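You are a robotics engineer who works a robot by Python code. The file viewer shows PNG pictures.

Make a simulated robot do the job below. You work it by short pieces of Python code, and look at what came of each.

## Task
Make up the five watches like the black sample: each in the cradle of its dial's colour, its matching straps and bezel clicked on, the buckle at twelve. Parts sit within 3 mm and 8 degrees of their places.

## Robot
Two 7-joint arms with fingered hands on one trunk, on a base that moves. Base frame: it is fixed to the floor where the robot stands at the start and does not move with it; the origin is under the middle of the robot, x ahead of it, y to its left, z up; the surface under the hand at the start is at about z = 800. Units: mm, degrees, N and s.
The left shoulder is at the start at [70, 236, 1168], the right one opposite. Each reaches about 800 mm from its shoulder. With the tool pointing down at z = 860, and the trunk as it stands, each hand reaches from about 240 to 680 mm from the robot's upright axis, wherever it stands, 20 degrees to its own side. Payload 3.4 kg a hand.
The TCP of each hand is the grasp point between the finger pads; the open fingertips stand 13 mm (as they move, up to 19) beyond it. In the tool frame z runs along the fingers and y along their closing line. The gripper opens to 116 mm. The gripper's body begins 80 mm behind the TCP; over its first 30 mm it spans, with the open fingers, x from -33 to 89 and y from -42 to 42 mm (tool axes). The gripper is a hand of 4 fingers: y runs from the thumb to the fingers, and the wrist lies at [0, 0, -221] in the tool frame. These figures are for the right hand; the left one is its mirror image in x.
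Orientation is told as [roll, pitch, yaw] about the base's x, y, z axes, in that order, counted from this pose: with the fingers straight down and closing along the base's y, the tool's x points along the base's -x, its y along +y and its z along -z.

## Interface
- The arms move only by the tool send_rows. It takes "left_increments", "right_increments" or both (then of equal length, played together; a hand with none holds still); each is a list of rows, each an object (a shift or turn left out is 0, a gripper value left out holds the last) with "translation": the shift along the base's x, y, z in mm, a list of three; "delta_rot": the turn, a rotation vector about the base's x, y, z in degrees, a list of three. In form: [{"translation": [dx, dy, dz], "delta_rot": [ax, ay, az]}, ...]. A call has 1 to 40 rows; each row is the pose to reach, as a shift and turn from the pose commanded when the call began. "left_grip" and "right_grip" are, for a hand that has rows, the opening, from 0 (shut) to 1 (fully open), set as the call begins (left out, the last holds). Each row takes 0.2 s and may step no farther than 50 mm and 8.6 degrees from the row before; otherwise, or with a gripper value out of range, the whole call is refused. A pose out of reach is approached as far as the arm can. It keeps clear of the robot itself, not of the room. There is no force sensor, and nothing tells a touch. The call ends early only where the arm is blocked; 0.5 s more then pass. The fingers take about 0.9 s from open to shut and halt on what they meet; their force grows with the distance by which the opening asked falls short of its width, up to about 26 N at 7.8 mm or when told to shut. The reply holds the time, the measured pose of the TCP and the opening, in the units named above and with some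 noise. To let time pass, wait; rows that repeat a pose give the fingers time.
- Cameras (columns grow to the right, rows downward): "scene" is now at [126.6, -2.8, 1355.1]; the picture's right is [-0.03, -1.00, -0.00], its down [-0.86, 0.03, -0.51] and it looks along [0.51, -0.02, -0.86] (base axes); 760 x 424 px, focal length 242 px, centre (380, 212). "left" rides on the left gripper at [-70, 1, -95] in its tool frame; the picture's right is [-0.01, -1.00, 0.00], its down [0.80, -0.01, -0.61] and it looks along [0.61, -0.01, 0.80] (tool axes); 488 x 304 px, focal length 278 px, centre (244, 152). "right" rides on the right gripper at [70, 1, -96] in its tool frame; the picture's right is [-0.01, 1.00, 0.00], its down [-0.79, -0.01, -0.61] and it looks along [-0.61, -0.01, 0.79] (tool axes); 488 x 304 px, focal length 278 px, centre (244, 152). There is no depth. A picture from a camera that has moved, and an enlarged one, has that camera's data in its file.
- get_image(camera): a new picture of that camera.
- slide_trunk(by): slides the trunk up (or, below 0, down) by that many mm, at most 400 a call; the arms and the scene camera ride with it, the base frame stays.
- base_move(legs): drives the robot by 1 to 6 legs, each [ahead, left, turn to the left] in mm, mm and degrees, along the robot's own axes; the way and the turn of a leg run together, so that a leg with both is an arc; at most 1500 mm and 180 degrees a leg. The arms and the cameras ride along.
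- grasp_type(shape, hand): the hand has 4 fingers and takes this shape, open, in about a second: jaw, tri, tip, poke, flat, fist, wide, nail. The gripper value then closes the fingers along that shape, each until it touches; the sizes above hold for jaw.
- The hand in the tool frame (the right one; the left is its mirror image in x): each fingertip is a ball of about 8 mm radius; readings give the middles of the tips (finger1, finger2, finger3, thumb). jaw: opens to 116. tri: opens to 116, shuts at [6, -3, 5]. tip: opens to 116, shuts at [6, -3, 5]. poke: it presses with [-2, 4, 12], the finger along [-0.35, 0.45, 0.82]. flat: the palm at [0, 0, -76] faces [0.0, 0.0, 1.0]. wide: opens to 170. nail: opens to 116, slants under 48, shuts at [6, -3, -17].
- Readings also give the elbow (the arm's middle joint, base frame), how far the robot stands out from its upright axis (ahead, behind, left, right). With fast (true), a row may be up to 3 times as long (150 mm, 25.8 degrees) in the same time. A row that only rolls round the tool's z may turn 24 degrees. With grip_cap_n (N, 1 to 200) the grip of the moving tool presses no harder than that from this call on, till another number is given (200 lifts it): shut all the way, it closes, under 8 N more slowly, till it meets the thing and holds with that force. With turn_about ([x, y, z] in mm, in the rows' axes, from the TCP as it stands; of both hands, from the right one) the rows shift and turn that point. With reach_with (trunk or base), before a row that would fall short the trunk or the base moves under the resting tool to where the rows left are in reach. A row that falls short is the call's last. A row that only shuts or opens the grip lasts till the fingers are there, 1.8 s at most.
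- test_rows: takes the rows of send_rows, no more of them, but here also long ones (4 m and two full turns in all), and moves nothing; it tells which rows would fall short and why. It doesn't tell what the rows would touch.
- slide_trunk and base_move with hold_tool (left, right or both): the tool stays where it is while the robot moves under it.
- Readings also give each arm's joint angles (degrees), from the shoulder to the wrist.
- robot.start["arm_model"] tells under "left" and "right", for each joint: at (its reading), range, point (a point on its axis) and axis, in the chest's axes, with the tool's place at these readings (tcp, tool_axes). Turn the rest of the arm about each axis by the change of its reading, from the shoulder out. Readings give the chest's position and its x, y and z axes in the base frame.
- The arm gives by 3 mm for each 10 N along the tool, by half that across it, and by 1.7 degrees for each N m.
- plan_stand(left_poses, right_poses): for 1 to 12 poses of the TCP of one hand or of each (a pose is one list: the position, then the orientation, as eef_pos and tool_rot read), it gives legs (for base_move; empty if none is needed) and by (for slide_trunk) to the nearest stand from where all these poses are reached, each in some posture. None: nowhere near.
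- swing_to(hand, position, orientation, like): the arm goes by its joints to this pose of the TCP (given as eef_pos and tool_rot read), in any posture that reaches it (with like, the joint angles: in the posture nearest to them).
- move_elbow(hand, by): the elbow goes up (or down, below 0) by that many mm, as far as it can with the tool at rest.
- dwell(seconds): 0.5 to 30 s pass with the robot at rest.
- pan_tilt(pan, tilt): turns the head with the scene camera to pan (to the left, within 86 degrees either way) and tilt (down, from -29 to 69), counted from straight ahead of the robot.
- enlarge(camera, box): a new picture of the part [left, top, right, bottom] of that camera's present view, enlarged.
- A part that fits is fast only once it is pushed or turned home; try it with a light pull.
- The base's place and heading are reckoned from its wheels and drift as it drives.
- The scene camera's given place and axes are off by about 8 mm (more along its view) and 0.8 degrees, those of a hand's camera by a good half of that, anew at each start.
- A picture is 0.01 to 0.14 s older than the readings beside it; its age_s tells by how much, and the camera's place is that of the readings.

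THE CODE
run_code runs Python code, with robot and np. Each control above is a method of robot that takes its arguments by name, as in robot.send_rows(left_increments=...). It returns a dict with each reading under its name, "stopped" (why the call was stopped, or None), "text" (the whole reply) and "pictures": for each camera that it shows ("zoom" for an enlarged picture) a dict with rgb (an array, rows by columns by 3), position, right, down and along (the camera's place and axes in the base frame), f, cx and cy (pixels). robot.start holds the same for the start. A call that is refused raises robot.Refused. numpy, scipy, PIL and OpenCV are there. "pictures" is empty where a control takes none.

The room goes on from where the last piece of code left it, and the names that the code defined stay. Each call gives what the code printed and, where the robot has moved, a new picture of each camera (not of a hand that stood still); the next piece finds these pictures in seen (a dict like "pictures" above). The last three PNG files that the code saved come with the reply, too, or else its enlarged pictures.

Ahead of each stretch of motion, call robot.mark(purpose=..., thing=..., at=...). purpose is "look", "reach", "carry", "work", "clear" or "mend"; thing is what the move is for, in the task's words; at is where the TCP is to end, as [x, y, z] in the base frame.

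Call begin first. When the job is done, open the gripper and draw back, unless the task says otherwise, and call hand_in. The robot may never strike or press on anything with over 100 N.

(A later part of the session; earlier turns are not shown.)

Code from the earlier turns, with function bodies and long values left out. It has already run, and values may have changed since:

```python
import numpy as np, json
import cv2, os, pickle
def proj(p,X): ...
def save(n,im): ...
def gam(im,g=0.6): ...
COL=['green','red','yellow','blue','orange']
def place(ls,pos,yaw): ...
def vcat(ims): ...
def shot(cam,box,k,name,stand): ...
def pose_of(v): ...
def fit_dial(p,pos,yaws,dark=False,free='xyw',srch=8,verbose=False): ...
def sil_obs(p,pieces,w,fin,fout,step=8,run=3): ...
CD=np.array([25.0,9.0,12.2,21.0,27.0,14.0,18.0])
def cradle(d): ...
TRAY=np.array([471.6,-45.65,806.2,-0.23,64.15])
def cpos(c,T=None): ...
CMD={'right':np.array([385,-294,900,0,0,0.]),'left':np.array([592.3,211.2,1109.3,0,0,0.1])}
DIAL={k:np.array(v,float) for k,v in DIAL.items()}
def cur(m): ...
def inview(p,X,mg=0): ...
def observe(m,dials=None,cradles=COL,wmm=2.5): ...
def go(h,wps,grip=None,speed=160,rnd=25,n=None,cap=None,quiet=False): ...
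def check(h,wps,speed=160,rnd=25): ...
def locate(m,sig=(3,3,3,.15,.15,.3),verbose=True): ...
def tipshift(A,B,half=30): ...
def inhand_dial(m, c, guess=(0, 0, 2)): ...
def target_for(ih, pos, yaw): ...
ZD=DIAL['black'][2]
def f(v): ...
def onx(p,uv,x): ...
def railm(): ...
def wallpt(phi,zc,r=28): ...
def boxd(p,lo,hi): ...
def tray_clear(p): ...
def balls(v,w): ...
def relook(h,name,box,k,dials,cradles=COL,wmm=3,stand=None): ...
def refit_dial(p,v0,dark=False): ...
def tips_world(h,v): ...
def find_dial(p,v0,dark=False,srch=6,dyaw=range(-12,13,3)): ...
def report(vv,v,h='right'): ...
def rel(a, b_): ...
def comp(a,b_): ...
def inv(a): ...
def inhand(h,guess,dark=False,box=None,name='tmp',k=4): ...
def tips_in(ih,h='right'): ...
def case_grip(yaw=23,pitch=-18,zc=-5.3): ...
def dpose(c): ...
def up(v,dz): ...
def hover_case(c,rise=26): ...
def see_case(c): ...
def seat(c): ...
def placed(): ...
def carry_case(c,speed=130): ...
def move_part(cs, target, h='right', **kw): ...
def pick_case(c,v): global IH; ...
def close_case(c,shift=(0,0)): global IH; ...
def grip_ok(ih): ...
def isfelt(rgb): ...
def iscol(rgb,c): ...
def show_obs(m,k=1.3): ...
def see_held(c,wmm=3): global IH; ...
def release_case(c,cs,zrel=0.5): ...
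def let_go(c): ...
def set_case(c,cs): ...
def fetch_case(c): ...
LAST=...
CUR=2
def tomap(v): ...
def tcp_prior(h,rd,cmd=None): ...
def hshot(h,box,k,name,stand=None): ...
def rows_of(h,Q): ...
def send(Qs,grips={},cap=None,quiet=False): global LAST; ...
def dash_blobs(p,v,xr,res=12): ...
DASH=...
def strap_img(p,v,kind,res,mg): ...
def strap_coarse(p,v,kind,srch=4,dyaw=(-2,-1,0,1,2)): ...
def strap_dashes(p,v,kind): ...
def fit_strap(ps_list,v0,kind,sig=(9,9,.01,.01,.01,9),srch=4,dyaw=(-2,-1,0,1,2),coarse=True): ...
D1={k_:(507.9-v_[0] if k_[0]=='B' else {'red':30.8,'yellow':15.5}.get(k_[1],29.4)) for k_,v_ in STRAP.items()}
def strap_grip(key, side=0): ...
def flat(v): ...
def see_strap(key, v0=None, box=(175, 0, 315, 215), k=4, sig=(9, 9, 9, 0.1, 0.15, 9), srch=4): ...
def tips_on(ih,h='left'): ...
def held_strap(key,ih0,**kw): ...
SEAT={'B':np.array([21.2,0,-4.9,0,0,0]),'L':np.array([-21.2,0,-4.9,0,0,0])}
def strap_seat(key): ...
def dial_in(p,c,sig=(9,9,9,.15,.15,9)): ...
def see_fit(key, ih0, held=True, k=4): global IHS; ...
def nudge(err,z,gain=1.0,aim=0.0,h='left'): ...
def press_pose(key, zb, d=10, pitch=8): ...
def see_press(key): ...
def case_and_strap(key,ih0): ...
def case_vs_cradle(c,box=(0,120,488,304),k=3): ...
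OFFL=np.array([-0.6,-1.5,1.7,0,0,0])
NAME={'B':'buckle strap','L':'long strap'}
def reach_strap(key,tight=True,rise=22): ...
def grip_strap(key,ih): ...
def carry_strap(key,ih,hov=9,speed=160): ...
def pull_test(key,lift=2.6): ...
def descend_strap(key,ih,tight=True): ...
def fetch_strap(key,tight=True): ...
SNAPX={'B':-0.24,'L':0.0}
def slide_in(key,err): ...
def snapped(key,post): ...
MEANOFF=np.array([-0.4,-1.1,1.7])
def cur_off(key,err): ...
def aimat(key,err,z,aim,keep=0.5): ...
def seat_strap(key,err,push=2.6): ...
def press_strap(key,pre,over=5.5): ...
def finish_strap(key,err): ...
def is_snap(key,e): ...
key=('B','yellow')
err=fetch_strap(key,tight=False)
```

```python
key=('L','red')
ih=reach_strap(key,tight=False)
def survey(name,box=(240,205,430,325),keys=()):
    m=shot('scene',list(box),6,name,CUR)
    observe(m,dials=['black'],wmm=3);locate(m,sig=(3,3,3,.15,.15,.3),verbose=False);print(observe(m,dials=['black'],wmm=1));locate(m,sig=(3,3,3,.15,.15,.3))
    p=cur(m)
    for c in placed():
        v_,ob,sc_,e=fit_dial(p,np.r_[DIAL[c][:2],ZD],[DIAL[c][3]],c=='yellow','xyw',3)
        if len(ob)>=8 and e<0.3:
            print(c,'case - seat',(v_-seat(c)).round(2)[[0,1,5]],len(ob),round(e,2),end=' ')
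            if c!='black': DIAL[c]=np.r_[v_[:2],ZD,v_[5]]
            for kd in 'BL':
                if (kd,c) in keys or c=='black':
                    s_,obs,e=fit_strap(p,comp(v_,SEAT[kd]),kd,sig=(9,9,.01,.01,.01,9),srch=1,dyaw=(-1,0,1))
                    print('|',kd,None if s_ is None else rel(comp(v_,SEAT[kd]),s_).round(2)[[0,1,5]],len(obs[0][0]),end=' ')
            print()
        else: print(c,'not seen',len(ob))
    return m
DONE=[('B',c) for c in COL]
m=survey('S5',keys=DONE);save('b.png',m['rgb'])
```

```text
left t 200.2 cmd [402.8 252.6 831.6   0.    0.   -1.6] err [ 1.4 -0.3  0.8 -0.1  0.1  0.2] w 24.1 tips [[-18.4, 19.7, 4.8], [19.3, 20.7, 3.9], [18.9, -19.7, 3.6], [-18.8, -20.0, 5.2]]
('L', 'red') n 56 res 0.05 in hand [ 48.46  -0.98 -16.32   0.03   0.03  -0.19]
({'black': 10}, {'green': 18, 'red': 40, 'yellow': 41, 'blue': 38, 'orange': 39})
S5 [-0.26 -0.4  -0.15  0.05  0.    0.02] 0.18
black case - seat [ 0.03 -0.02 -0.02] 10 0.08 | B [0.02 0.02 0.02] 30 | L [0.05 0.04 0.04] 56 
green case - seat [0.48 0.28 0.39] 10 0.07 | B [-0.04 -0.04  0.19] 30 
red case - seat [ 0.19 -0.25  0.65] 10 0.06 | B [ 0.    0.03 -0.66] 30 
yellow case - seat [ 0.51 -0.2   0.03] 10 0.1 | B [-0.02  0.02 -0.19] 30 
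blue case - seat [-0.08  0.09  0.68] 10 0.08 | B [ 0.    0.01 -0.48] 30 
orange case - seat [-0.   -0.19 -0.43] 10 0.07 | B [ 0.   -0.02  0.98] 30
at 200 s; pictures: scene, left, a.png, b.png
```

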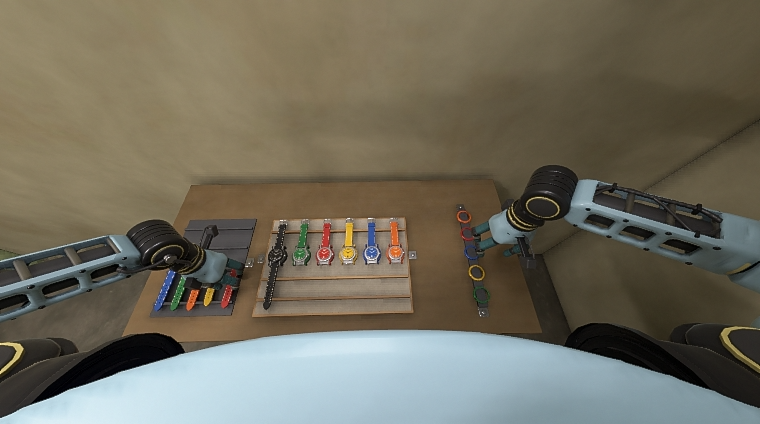

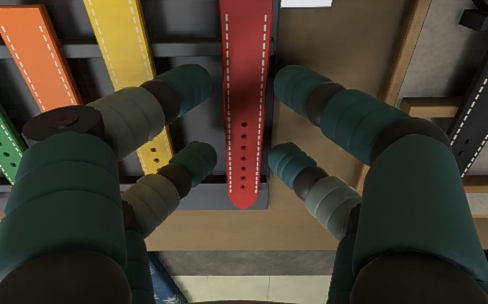

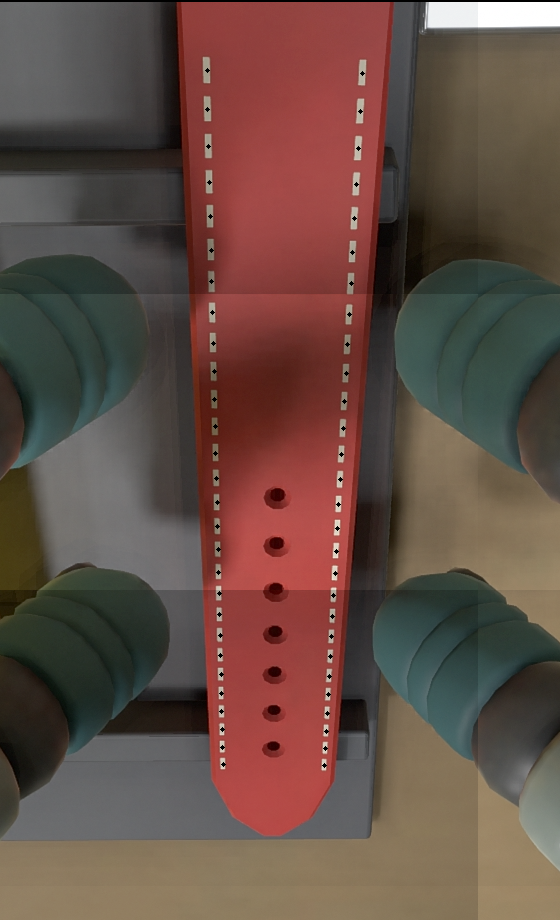

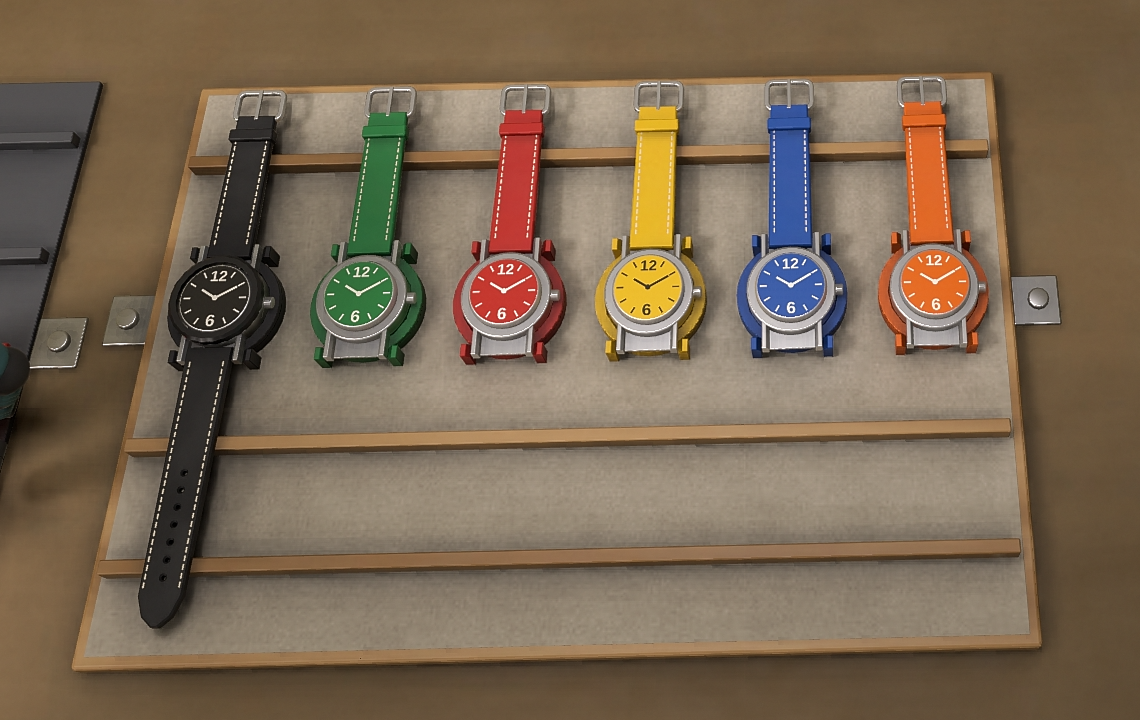

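```python
def carry_strap(key,ih,hov=9,speed=160,look=True):
    global IHS
    S=strap_seat(key);c0=comp(CMD['left'],ih)
    cw=[np.r_[c0[:2],846,c0[3:]],np.r_[S[:2],853,S[3:]],up(S,hov)]
    wp=[comp(x,inv(ih)) for x in cw];wp[-1]=wp[-1]-OFFL;wp[-2][:2]=wp[-1][:2]
    tx=check('left',wp,speed=speed,rnd=14)
    if not tx.startswith('every row'): print(tx);return
    robot.mark(purpose='carry',thing='%s %s to the %s watch'%(key[1],NAME[key[0]],key[1]),at=[float(x) for x in comp(S,inv(ih))[:3]])
    go('left',wp,speed=speed,rnd=14);IHS=ih
    if look: return see_fit(key,ih)
OFFL=np.array([-0.6,-1.0,1.5,0,0,0])
ih=descend_strap(key,ih,False)
ih=grip_strap(key,ih)
if ih is not None:
    carry_strap(key,ih,look=False)
    m=hshot('left',[0,0,488,230],4,'LL',1);print(observe(m,dials=[],wmm=3));locate(m);print(observe(m,dials=[],wmm=1));locate(m)
    save('a.png',show_obs(m,1))
    save('b.png',shot('scene',[290,230,360,300],6,'x',CUR)['rgb'])
```

```text
left t 201.3 cmd [401.5 251.9 817.5   0.    0.   -1.6] err [ 1.1  0.5  1.5 -0.1  0.1  0.2] w 24.0 tips [[-18.4, 19.7, 4.8], [19.3, 20.7, 3.9], [18.9, -19.7, 3.6], [-18.8, -20.0, 5.2]]
('L', 'red') n 56 res 0.06 in hand [49.71  0.03 -2.62 -0.03  0.05 -0.2 ]
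[(-31.4, 19.6, -2.2), (-69.1, 20.4, -1.3), (-68.5, -20.0, -1.0), (-30.8, -20.1, -2.6)]
left t 202.4 cmd [401.5 251.9 817.5   0.    0.   -1.6] err [ 1.  -0.8  1.   0.1  0.   0.2] w 15.8 tips [[-19.3, 16.8, 4.6], [19.5, 15.5, 4.1], [19.2, -15.7, 4.6], [-19.2, -13.5, 3.6]]
('L', 'red') n 56 res 0.07 in hand [49.58  2.32 -2.21 -1.25 -0.05  1.86]
[(-29.8, 15.5, -2.0), (-68.6, 15.5, -1.5), (-69.3, -15.7, -2.7), (-30.9, -14.8, -1.7)]
left t 205.6 cmd [396.1  17.8 832.9   1.2   0.1  -1.3] err [-0.2 -0.7  1.4 -0.1  0.2 -0. ] w 16.6 tips [[-18.8, 17.4, 3.7], [19.5, 15.5, 4.1], [19.2, -15.7, 4.6], [-19.1, -16.2, 4.1]]
({}, {})
LL true tcp [396.04  17.47 833.62   1.17   0.19  -1.35] minus cmd [-0.08 -0.33  0.68 -0.07  0.11 -0.01] med res 0.0
({}, {})
LL true tcp [396.04  17.47 833.62   1.17   0.19  -1.35] minus cmd [-0.08 -0.33  0.68 -0.07  0.11 -0.01] med res 0.0
at 206 s; pictures: scene, left, a.png, b.png
```

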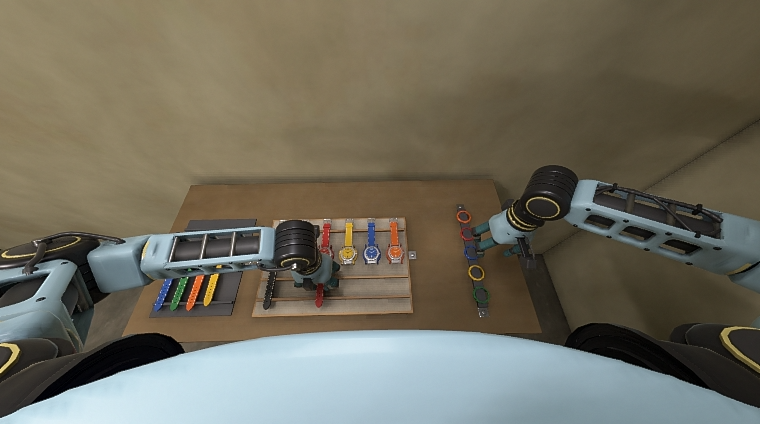

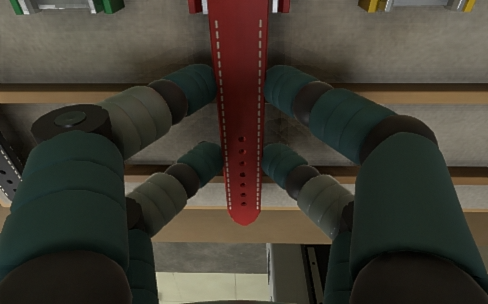

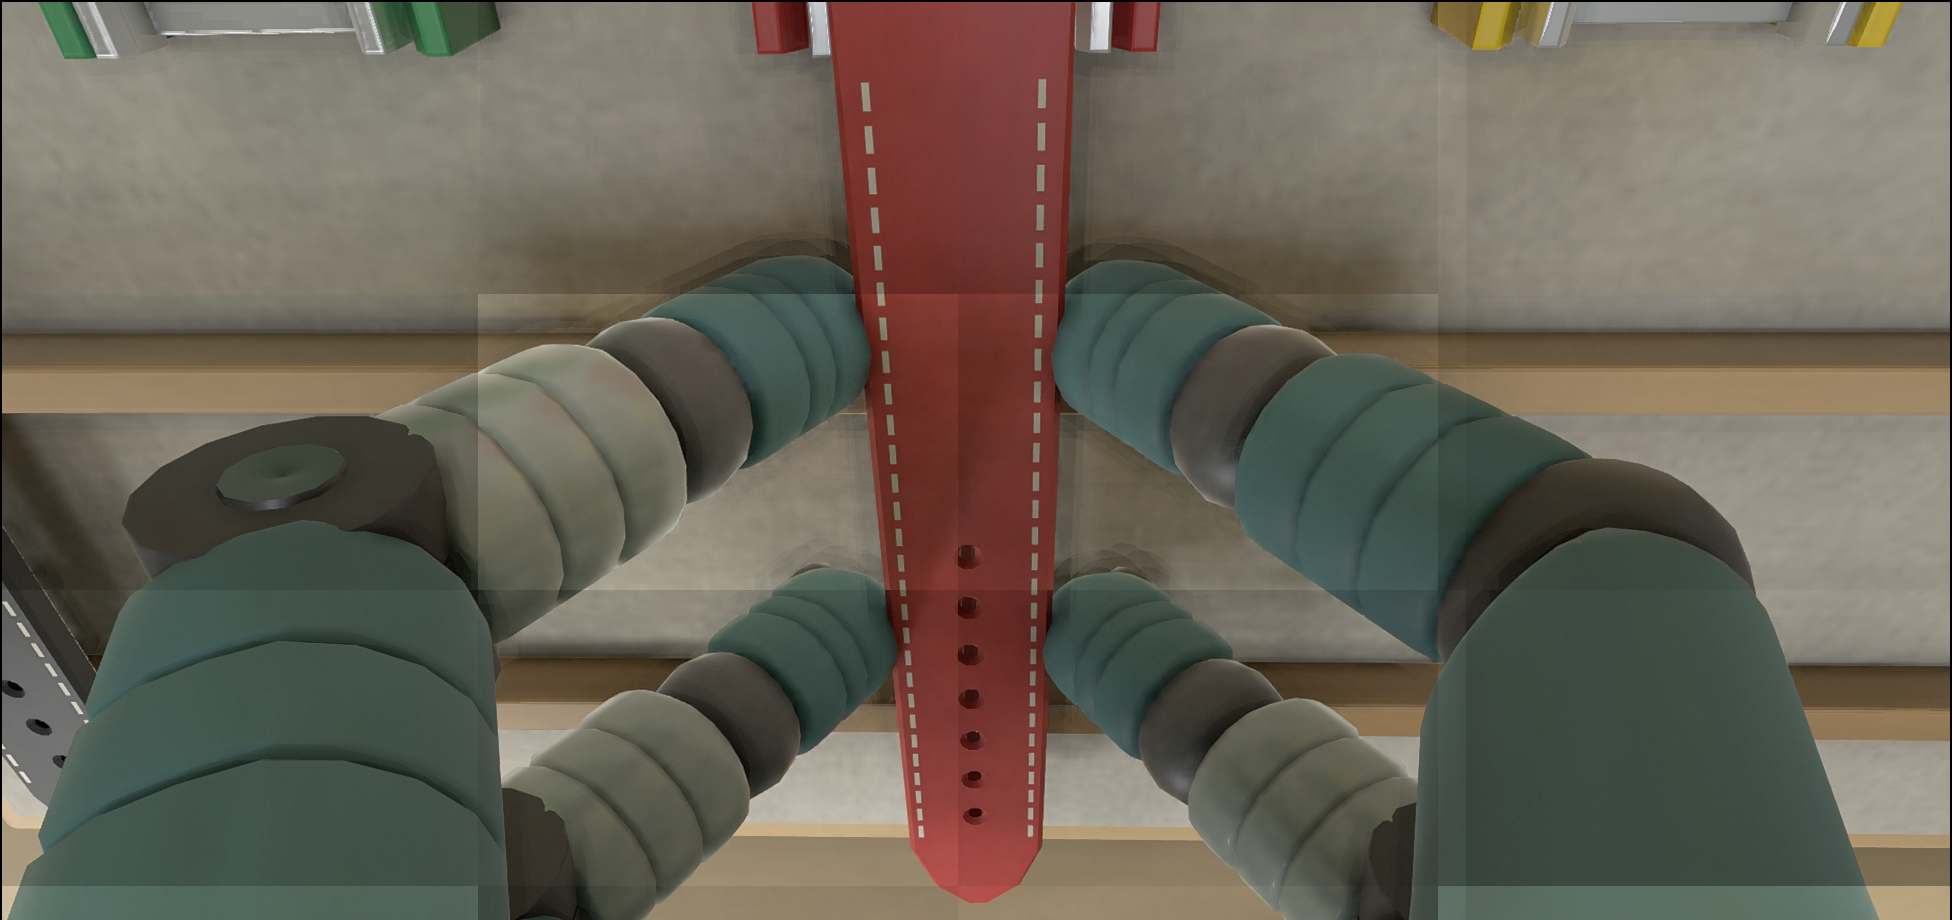

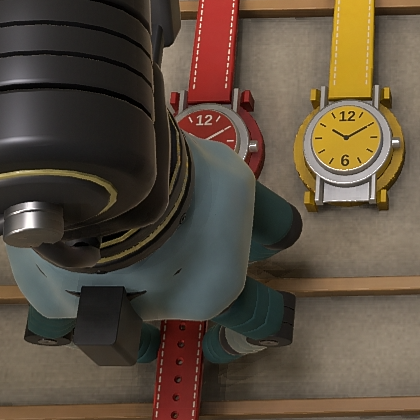

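```python
def observe_posts(m,wmm):
    p=cur(m);m['dobs']={};m['cobs']={}
    for c in COL:
        if not inview(p,cpos(c)+[-27,0,12],-250): continue
        pxmm=p['f']/np.linalg.norm(cpos(c)+[-27,0,12]-p['position'])
        pcs=place(cradle(CD),cpos(c),TRAY[3]);ij,uv=sil_obs(p,pcs,max(3,wmm*pxmm),lambda x:iscol(x,c),isfelt,step=7)
        if len(uv):
            V=np.vstack(cradle(CD));k_=(abs(V[ij[:,0],1])>12)&(abs(V[ij[:,1],1])>12);ij,uv=ij[k_],uv[k_]
        if len(uv)>=3: m['cobs'][c]=(ij,uv)
    return {k:len(v[0]) for k,v in m['cobs'].items()}
def lug_lines(c):
    ls=[]
    for sy in(1,-1): ls.append([[-19,sy*13.1,-4.8],[-27,sy*13.1,-4.8],[-27,sy*11.4,-4.8],[-27,sy*10.4,-5.8],[-19,sy*10.4,-5.8]])
    a,R_=pose_of(dpose(c));return [np.array(l,float)@R_.T+a for l in ls]
def see_fit_L(key,ih0,m=None):
    global IHS
    if m is None:
        m=hshot('left',[0,0,488,74],4,'LL',1);ms=hshot('left',[185,0,305,222],4,'LS',1)
    else: ms=m
    for w in(3,1.5,0.7): o=observe_posts(m,w);tv=locate(m,sig=(3,3,3,.12,.12,.15),verbose=False)
    ms['noise']=m['noise'];ms['tcp']=m['tcp'];p=cur(ms)
    v_,obs,e=fit_strap(p,comp(tv,ih0),'L',sig=(9,9,9,3,5,9),srch=3)
    im=show_obs(m,1)[:300].copy();pm=cur(m)
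    for c in COL:
        for l in lug_lines(c): cv2.polylines(im,[np.round(proj(pm,l)*16-8).astype(np.int32)],False,(255,0,255),1,cv2.LINE_AA,4)
    if v_ is not None:
        a,R_=pose_of(v_)
        for q in proj(pm,DASH['L']@R_.T+a): cv2.circle(im,tuple(np.round(q).astype(int)),2,(0,0,0),-1)
    save('a.png',vcat([im,cv2.resize(im[:130,650:1300],None,fx=3,fy=3,interpolation=cv2.INTER_CUBIC)]))
    if v_ is None or sum(o.values())<15: print('fit failed',o);return None
    IHS=rel(tv,v_);err=rel(strap_seat(key),v_)
    print(key,o,'n',len(obs[0][0]),'ih',IHS.round(2),'| strap-seat',err.round(2),'| true-cmd',(tv-CMD['left']).round(2));return err
see_fit_B=see_fit
def see_fit(key,ih0): return see_fit_B(key,ih0) if key[0]=='B' else see_fit_L(key,ih0)
err=see_fit_L(key,IHS,m)
```

```text
('L', 'red') {'green': 18, 'red': 29, 'yellow': 24} n 56 ih [49.62  1.83 -1.82 -0.19 -0.46  1.66] | strap-seat [ 0.37  0.38  9.09  0.84 -0.24 -0.15] | true-cmd [-0.27 -0.16  1.35 -0.22  0.16  0.06]
at 206 s; pictures: a.png
```

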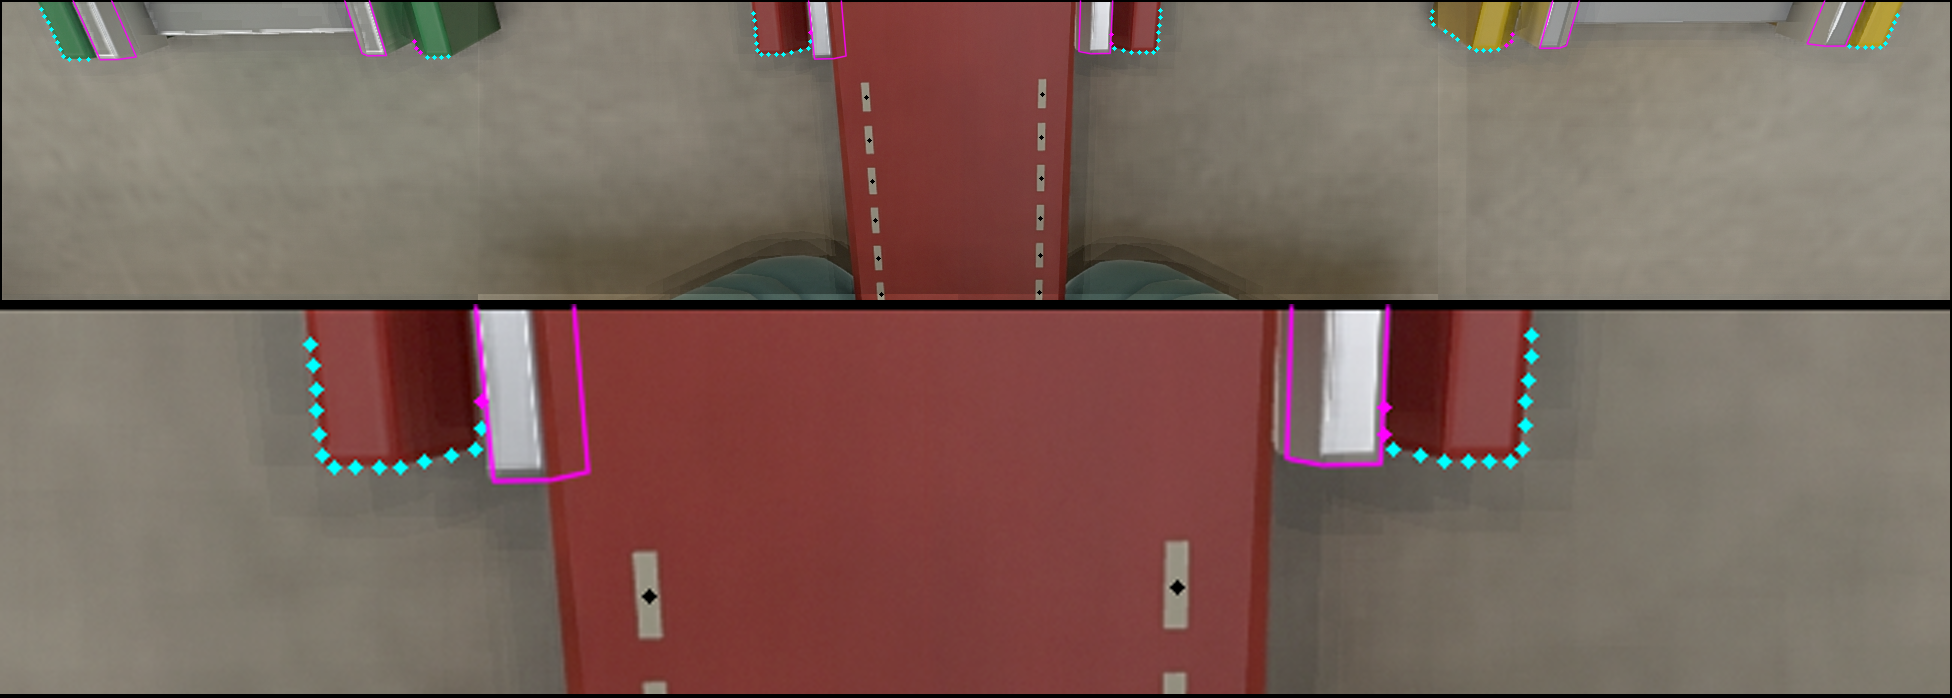

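```python
def aimat(key,err,z,aim,keep=0.5,pitch=None):
    o=cur_off(key,err);pred=keep*o+(1-keep)*MEANOFF
    e2=np.array([aim,0,z,err[3],err[4] if pitch is None else pitch,err[5] if abs(err[5])<0.8 else 0])
    S=strap_seat(key);dl=comp(S,comp(e2,inv(IHS)))-comp(S,comp(err,inv(IHS)))
    return CMD['left']+dl+np.r_[o-pred,0,0,0]
def seat_long(key,err,push=3.0):
    aim=-0.3
    if abs(err[1])>0.7 or abs(err[0]-aim)>0.8:
        b_=aimat(key,err,4.3,aim,0.5,0.8);go('left',[up(b_,2.0),b_],speed=30,rnd=1.5)
        err=see_fit(key,IHS)
        if err is None or abs(err[1])>1.5 or abs(err[0]-aim)>1.6: print('not lined up');return None
    b_=aimat(key,err,-push,aim,0.65,0.8);go('left',[up(b_,push+min(4.0,err[2]-1)),b_],speed=30,rnd=1)
    err=see_fit(key,IHS)
    if err is None or err[2]>0.8 or abs(err[1])>0.8: print('not seated');return None
    err=slide_in(key,err)
    if not -0.9<-err[0]<1.1: print('not slid in');return None
    robot.mark(purpose='clear',thing='%s %s'%(key[1],NAME[key[0]]),at=[float(x) for x in CMD['left'][:3]+[0,0,20]])
    go('left',[up(CMD['left'],1.2)],grip=29,n=2)
    return see_fit(key,IHS)
err=seat_long(key,err)
```

```text
left t 206.9 cmd [395.5  17.7 821.6   1.2   1.1  -1.3] err [ 0.9 -2.   1.1 -0.2  0.1  0.1] w 16.2 tips [[-18.4, 16.6, 5.3], [18.9, 14.8, 4.4], [19.2, -15.7, 4.6], [-19.3, -14.2, 4.6]]
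('L', 'red') {'green': 6, 'red': 39, 'yellow': 20} n 56 ih [49.48  2.3  -0.23 -1.1  -1.11  2.07] | strap-seat [ 0.09  0.06 -0.23  0.15  0.05  0.3 ] | true-cmd [ 0.17 -0.92  2.56 -0.01  0.07  0.11]
left t 208.6 cmd [395.5  17.7 822.8   1.2   1.1  -1.3] err [ 0.5 -1.8 -0.  -0.2  0.2  0.2] w 26.2 tips [[-19.1, 17.6, 2.5], [18.7, 15.5, 3.6], [18.8, -16.5, 3.0], [-18.8, -19.5, 3.7]]
('L', 'red') {'green': 6, 'red': 37, 'yellow': 18} n 56 ih [49.95  2.17  0.06 -1.06 -0.93  2.17] | strap-seat [ 0.24  0.06 -0.03  0.26  0.29  0.41] | true-cmd [-0.15 -0.77  1.34  0.06  0.14  0.11]
at 209 s; pictures: scene, left, a.png
```

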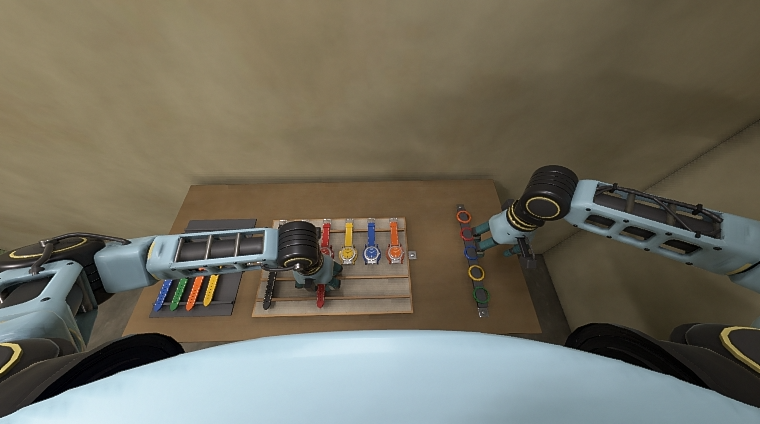

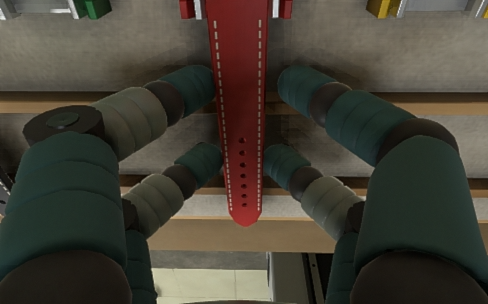

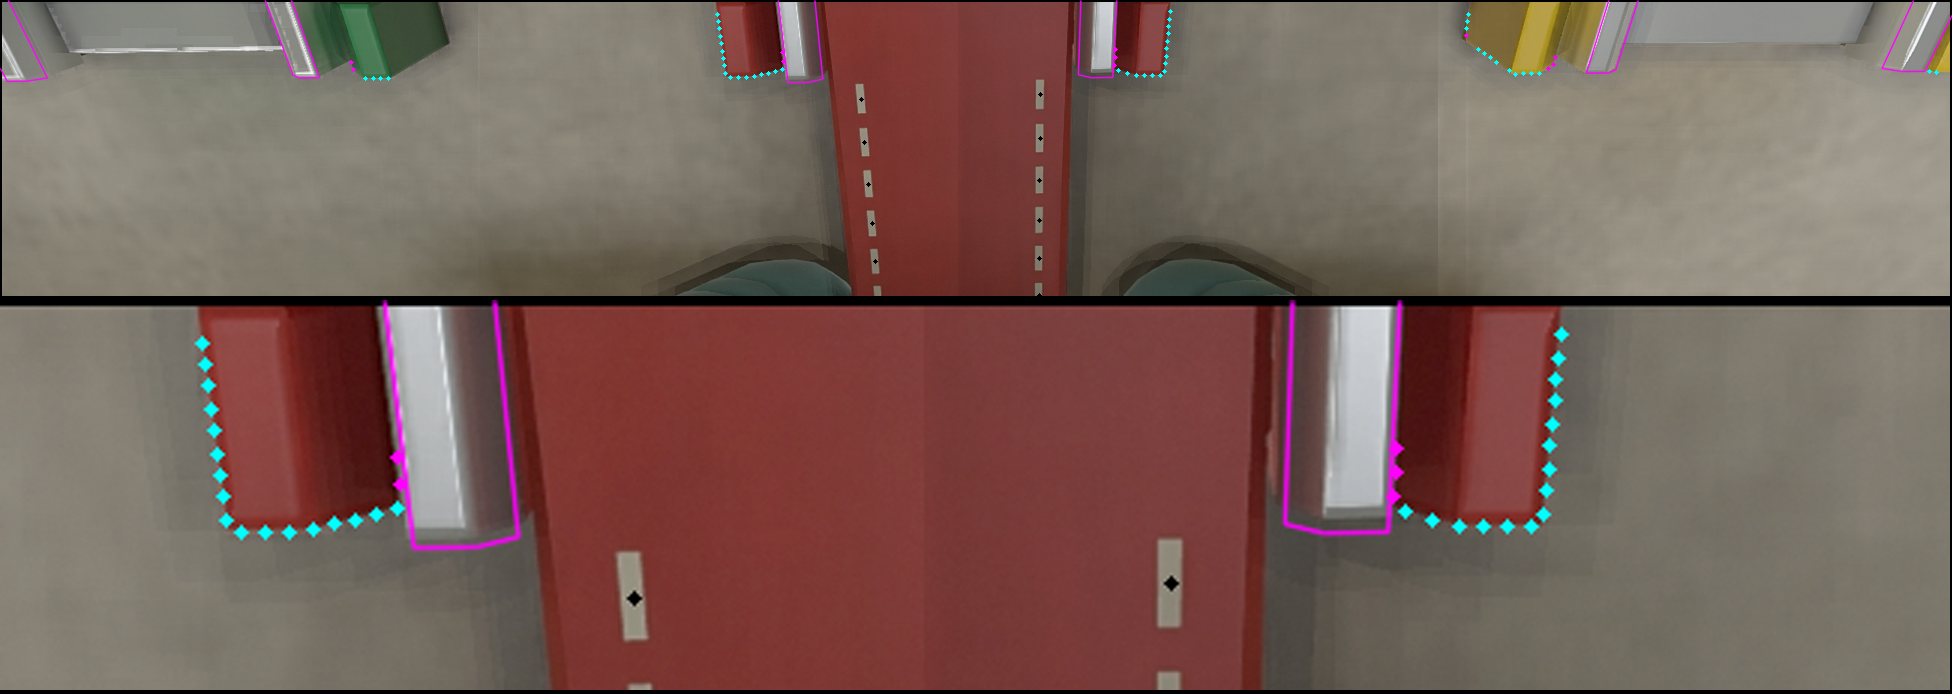

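```python
go('left',[up(CMD['left'],0.8)],grip=34,n=2)
err=see_fit(key,IHS)
save('b.png',gam(hshot('left',[130,0,360,230],4,'x')['rgb'],0.7))
```

```text
left t 210.2 cmd [395.5  17.7 823.6   1.2   1.1  -1.3] err [ 1.  -1.6 -0.8 -0.   0.1  0.1] w 34.1 tips [[-18.3, 25.7, 4.6], [19.5, 24.9, 4.9], [19.2, -25.0, 5.0], [-18.4, -24.9, 5.0]]
('L', 'red') {'green': 6, 'red': 40, 'yellow': 21} n 56 ih [49.14  2.09 -0.18 -1.15 -1.08  2.28] | strap-seat [ 0.2   0.09 -0.11  0.17  0.07  0.49] | true-cmd [ 0.63 -0.68  0.63  0.05  0.07  0.1 ]
at 210 s; pictures: scene, left, a.png, b.png
```

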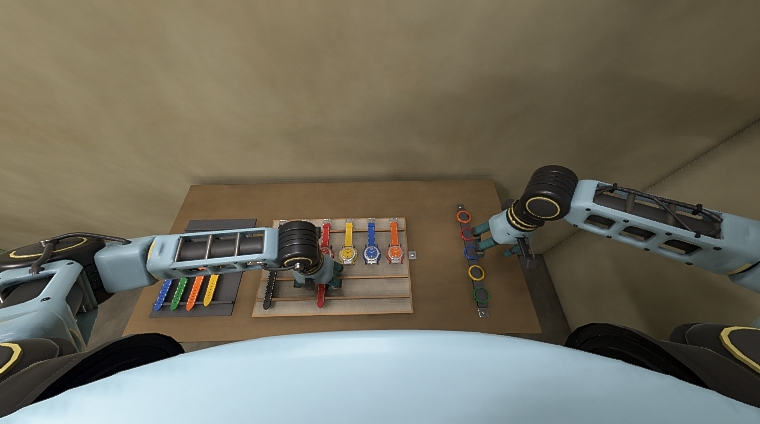

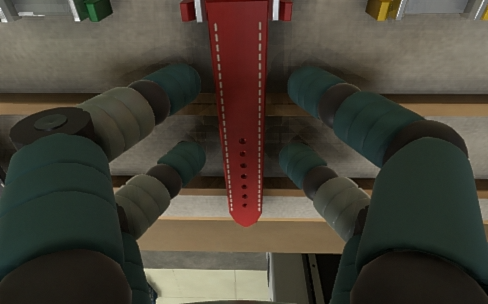

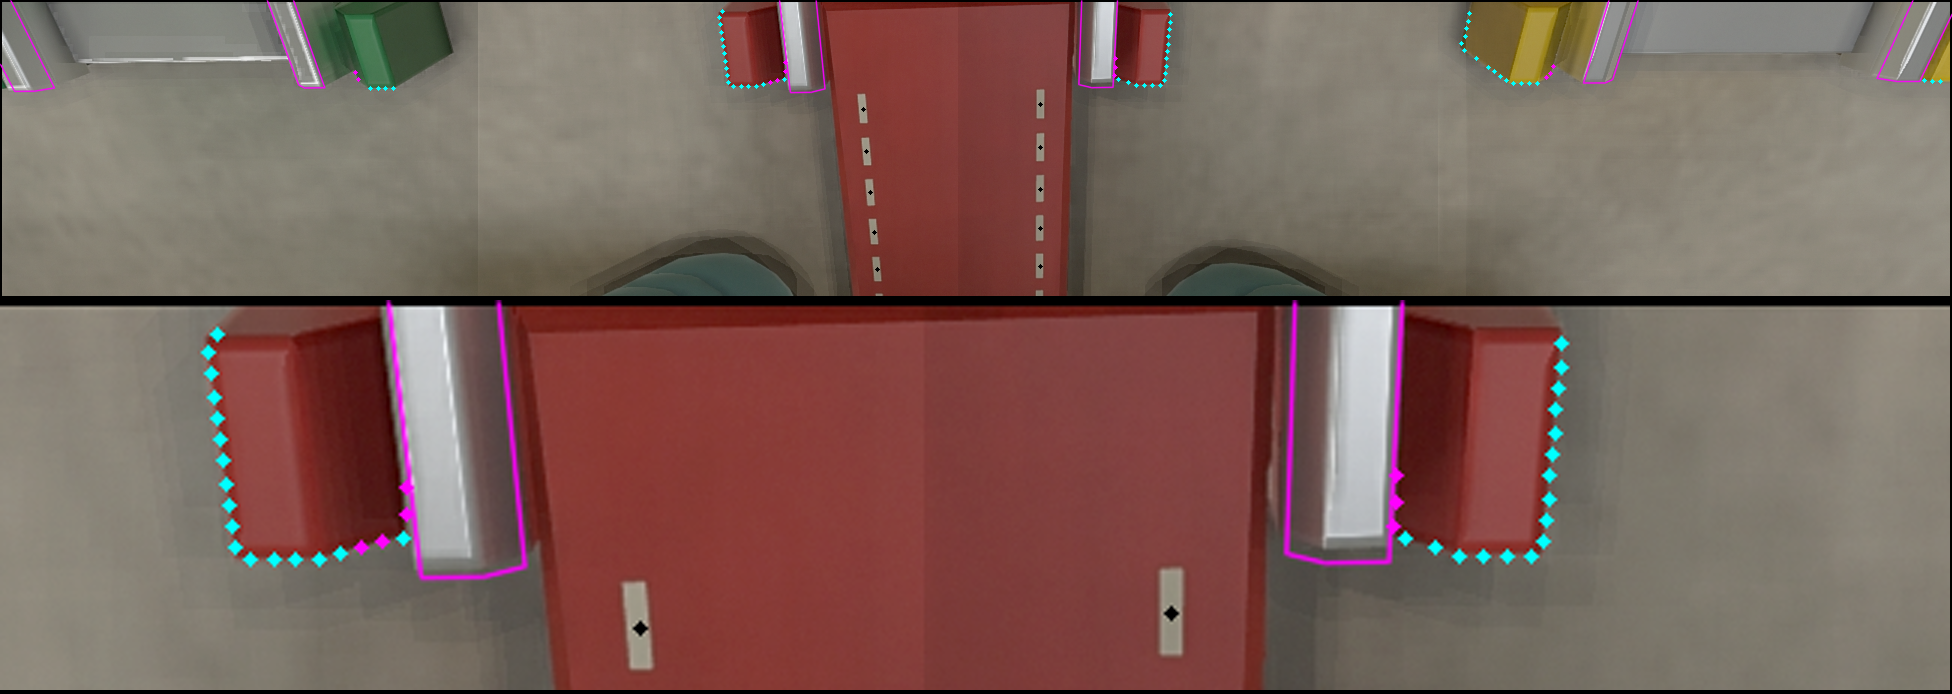

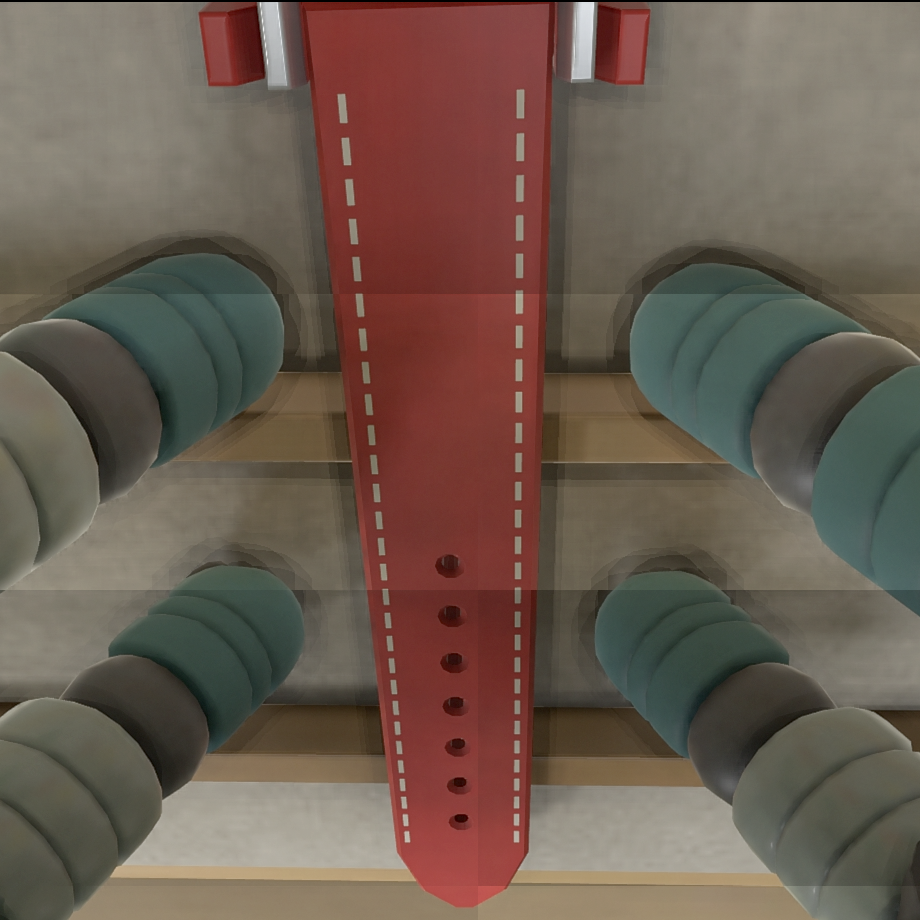

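```python
import inspect
print(LAST['left_fingertips'],D1)
def seat_long(key,err,push=3.0):
    aim=-0.3
    if abs(err[1])>0.7 or abs(err[0]-aim)>0.8:
        b_=aimat(key,err,4.3,aim,0.5,0.8);go('left',[up(b_,2.0),b_],speed=30,rnd=1.5)
        err=see_fit(key,IHS)
        if err is None or abs(err[1])>1.5 or abs(err[0]-aim)>1.6: print('not lined up');return None
    b_=aimat(key,err,-push,aim,0.65,0.8);go('left',[up(b_,push+min(4.0,err[2]-1)),b_],speed=30,rnd=1)
    err=see_fit(key,IHS)
    if err is None or err[2]>0.8 or abs(err[1])>0.8: print('not seated');return None
    err=slide_in(key,err)
    if not -0.9<-err[0]<1.1: print('not slid in');return None
    robot.mark(purpose='clear',thing='%s %s'%(key[1],NAME[key[0]]),at=[float(x) for x in CMD['left'][:3]+[0,0,20]])
    go('left',[up(CMD['left'],1.2)],grip=34,n=2)
    return see_fit(key,IHS)
key=('L','yellow')
ih=reach_strap(key,True)
m=survey('S6',keys=DONE+[('L','red')])
save('b.png',gam(m['rgb'],0.8))
```

```text
[[-18.3, 25.7, 4.6], [19.5, 24.9, 4.9], [19.2, -25.0, 5.0], [-18.4, -24.9, 5.0]] {('B', 'green'): np.float64(28.318565891518062), ('B', 'blue'): np.float64(25.417685566520618), ('B', 'red'): np.float64(25.33366522580792), ('B', 'orange'): np.float64(25.266541769076355), ('B', 'yellow'): np.float64(25.189587598922515), ('L', 'red'): 30.8, ('L', 'yellow'): 15.5, ('L', 'orange'): 29.4, ('L', 'green'): 29.4, ('L', 'blue'): 29.4, ('B', 'black'): np.float64(20.237357640539642), ('L', 'black'): 29.4}
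left t 214.0 cmd [424.5 298.4 831.8   0.    0.    1.3] err [-1.7 -2.1 -1.3  0.  -0.1 -0.1] w 22.2 tips [[-19.0, 19.0, 5.2], [18.6, 20.5, 4.5], [18.5, -19.0, 5.2], [-18.9, -19.6, 4.8]]
('L', 'yellow') n 56 res 0.04 in hand [ 35.75   1.82 -14.92  -0.02   0.12   0.03]
({'black': 10}, {'green': 17, 'red': 36, 'yellow': 40, 'blue': 39, 'orange': 39})
S6 [-0.29 -0.41 -0.11  0.06 -0.    0.02] 0.21
black case - seat [ 0.03 -0.02 -0.03] 10 0.1 | B [0.02 0.01 0.06] 30 | L [0.05 0.02 0.05] 56 
green case - seat [0.49 0.29 0.35] 10 0.08 | B [-0.02  0.01  0.18] 30 
red case - seat [ 0.43 -0.06  1.09] 10 0.13 | B [ 0.03  0.03 -0.63] 30 | L [0.06 0.03 0.14] 56 
yellow case - seat [ 0.52 -0.21  0.03] 10 0.08 | B [-0.    0.02 -0.21] 30 
blue case - seat [-0.05  0.07  0.68] 10 0.06 | B [-0.01  0.02 -0.5 ] 30 
orange case - seat [ 0.02 -0.21 -0.41] 10 0.09 | B [-0.   -0.03  0.97] 30
at 214 s; pictures: scene, left, a.png, b.png
```

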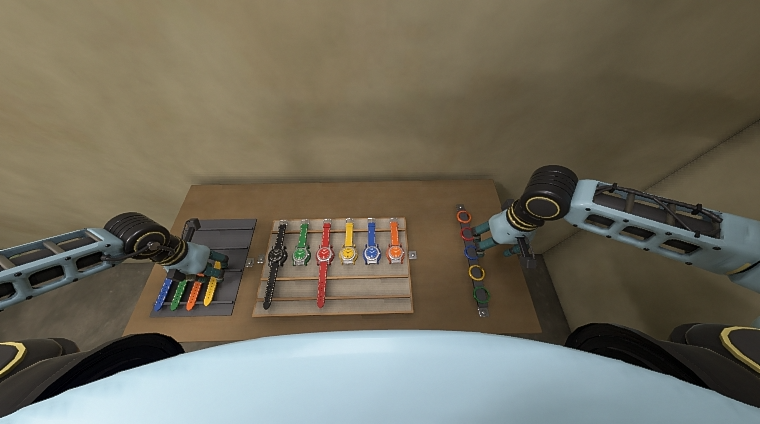

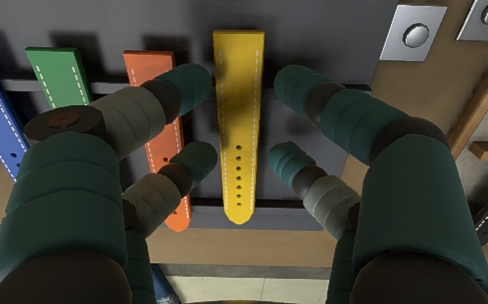

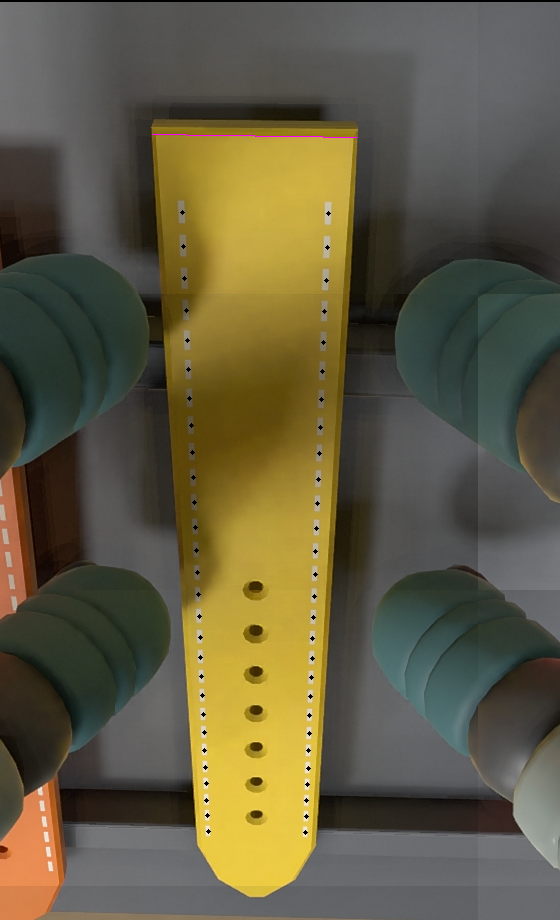

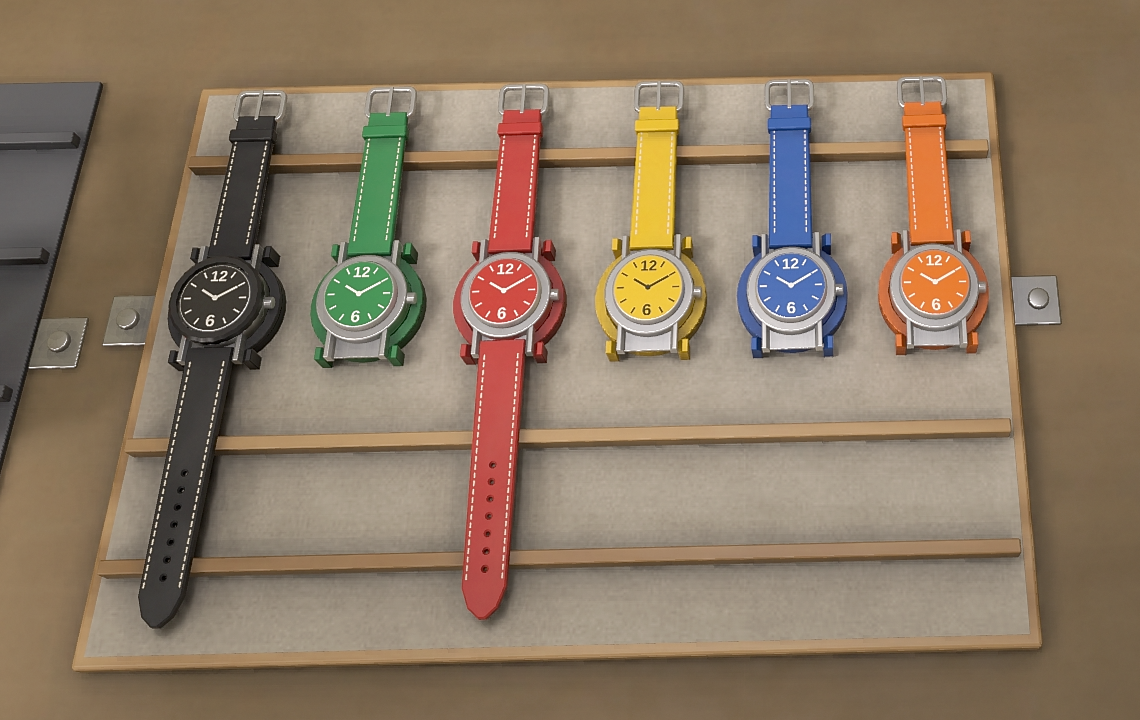

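```python
DONE.append(('L','red'))
err=None
ih=descend_strap(key,ih,True)
if ih is not None and -5-ih[2]<=0.3:
    ih=grip_strap(key,ih)
    if ih is not None: err=carry_strap(key,ih)
```

```text
left t 215.1 cmd [425.8 297.8 818.    0.    0.    1.3] err [-0.6 -1.9  0.  -0.1 -0.1 -0.1] w 22.2 tips [[-19.0, 19.0, 5.2], [18.6, 20.5, 4.5], [18.5, -19.0, 5.2], [-18.9, -19.6, 4.8]]
('L', 'yellow') n 56 res 0.04 in hand [32.68  1.66 -3.1   0.03  0.11 -0.52]
[(-13.8, 17.2, -2.1), (-51.4, 18.4, -1.5), (-51.0, -21.1, -2.2), (-13.6, -21.4, -1.7)]
left t 215.3 cmd [425.8 297.8 817.3   0.    0.    1.3] err [-0.6 -1.9  0.7 -0.1 -0.1 -0.1] w 22.2 tips [[-19.0, 19.0, 5.2], [18.6, 20.5, 4.5], [18.5, -19.0, 5.2], [-18.9, -19.6, 4.8]]
left t 216.2 cmd [425.8 297.8 817.3   0.    0.    1.3] err [-0.4 -1.7  0.7 -0.1 -0.2 -0.1] w 14.4 tips [[-18.3, 15.6, 4.2], [19.1, 16.3, 5.0], [19.8, -16.2, 5.1], [-18.5, -15.6, 4.9]]
('L', 'yellow') n 56 res 0.04 in hand [32.4   0.36 -2.72 -0.22  0.26  0.49]
[(-14.0, 15.4, -1.5), (-51.4, 16.4, -2.5), (-52.3, -16.1, -2.7), (-14.0, -15.8, -2.3)]
left t 221.0 cmd [413.5 -44.7 833.3   0.2  -0.3  -0.6] err [-0.  -1.   1.2 -0.1  0.2  0. ] w 16.2 tips [[-19.4, 15.7, 4.1], [19.1, 16.3, 5.0], [19.8, -16.2, 5.1], [-19.3, -16.1, 3.6]]
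('L', 'yellow') {'red': 36, 'yellow': 78, 'blue': 27} n 52 ih [32.41  0.27 -2.09 -0.29 -0.32  0.37] | strap-seat [ 0.11 -0.01  9.4  -0.2  -0.51 -0.03] | true-cmd [-0.5  -0.96  1.32 -0.13  0.07  0.09]
at 221 s; pictures: scene, left, a.png
```

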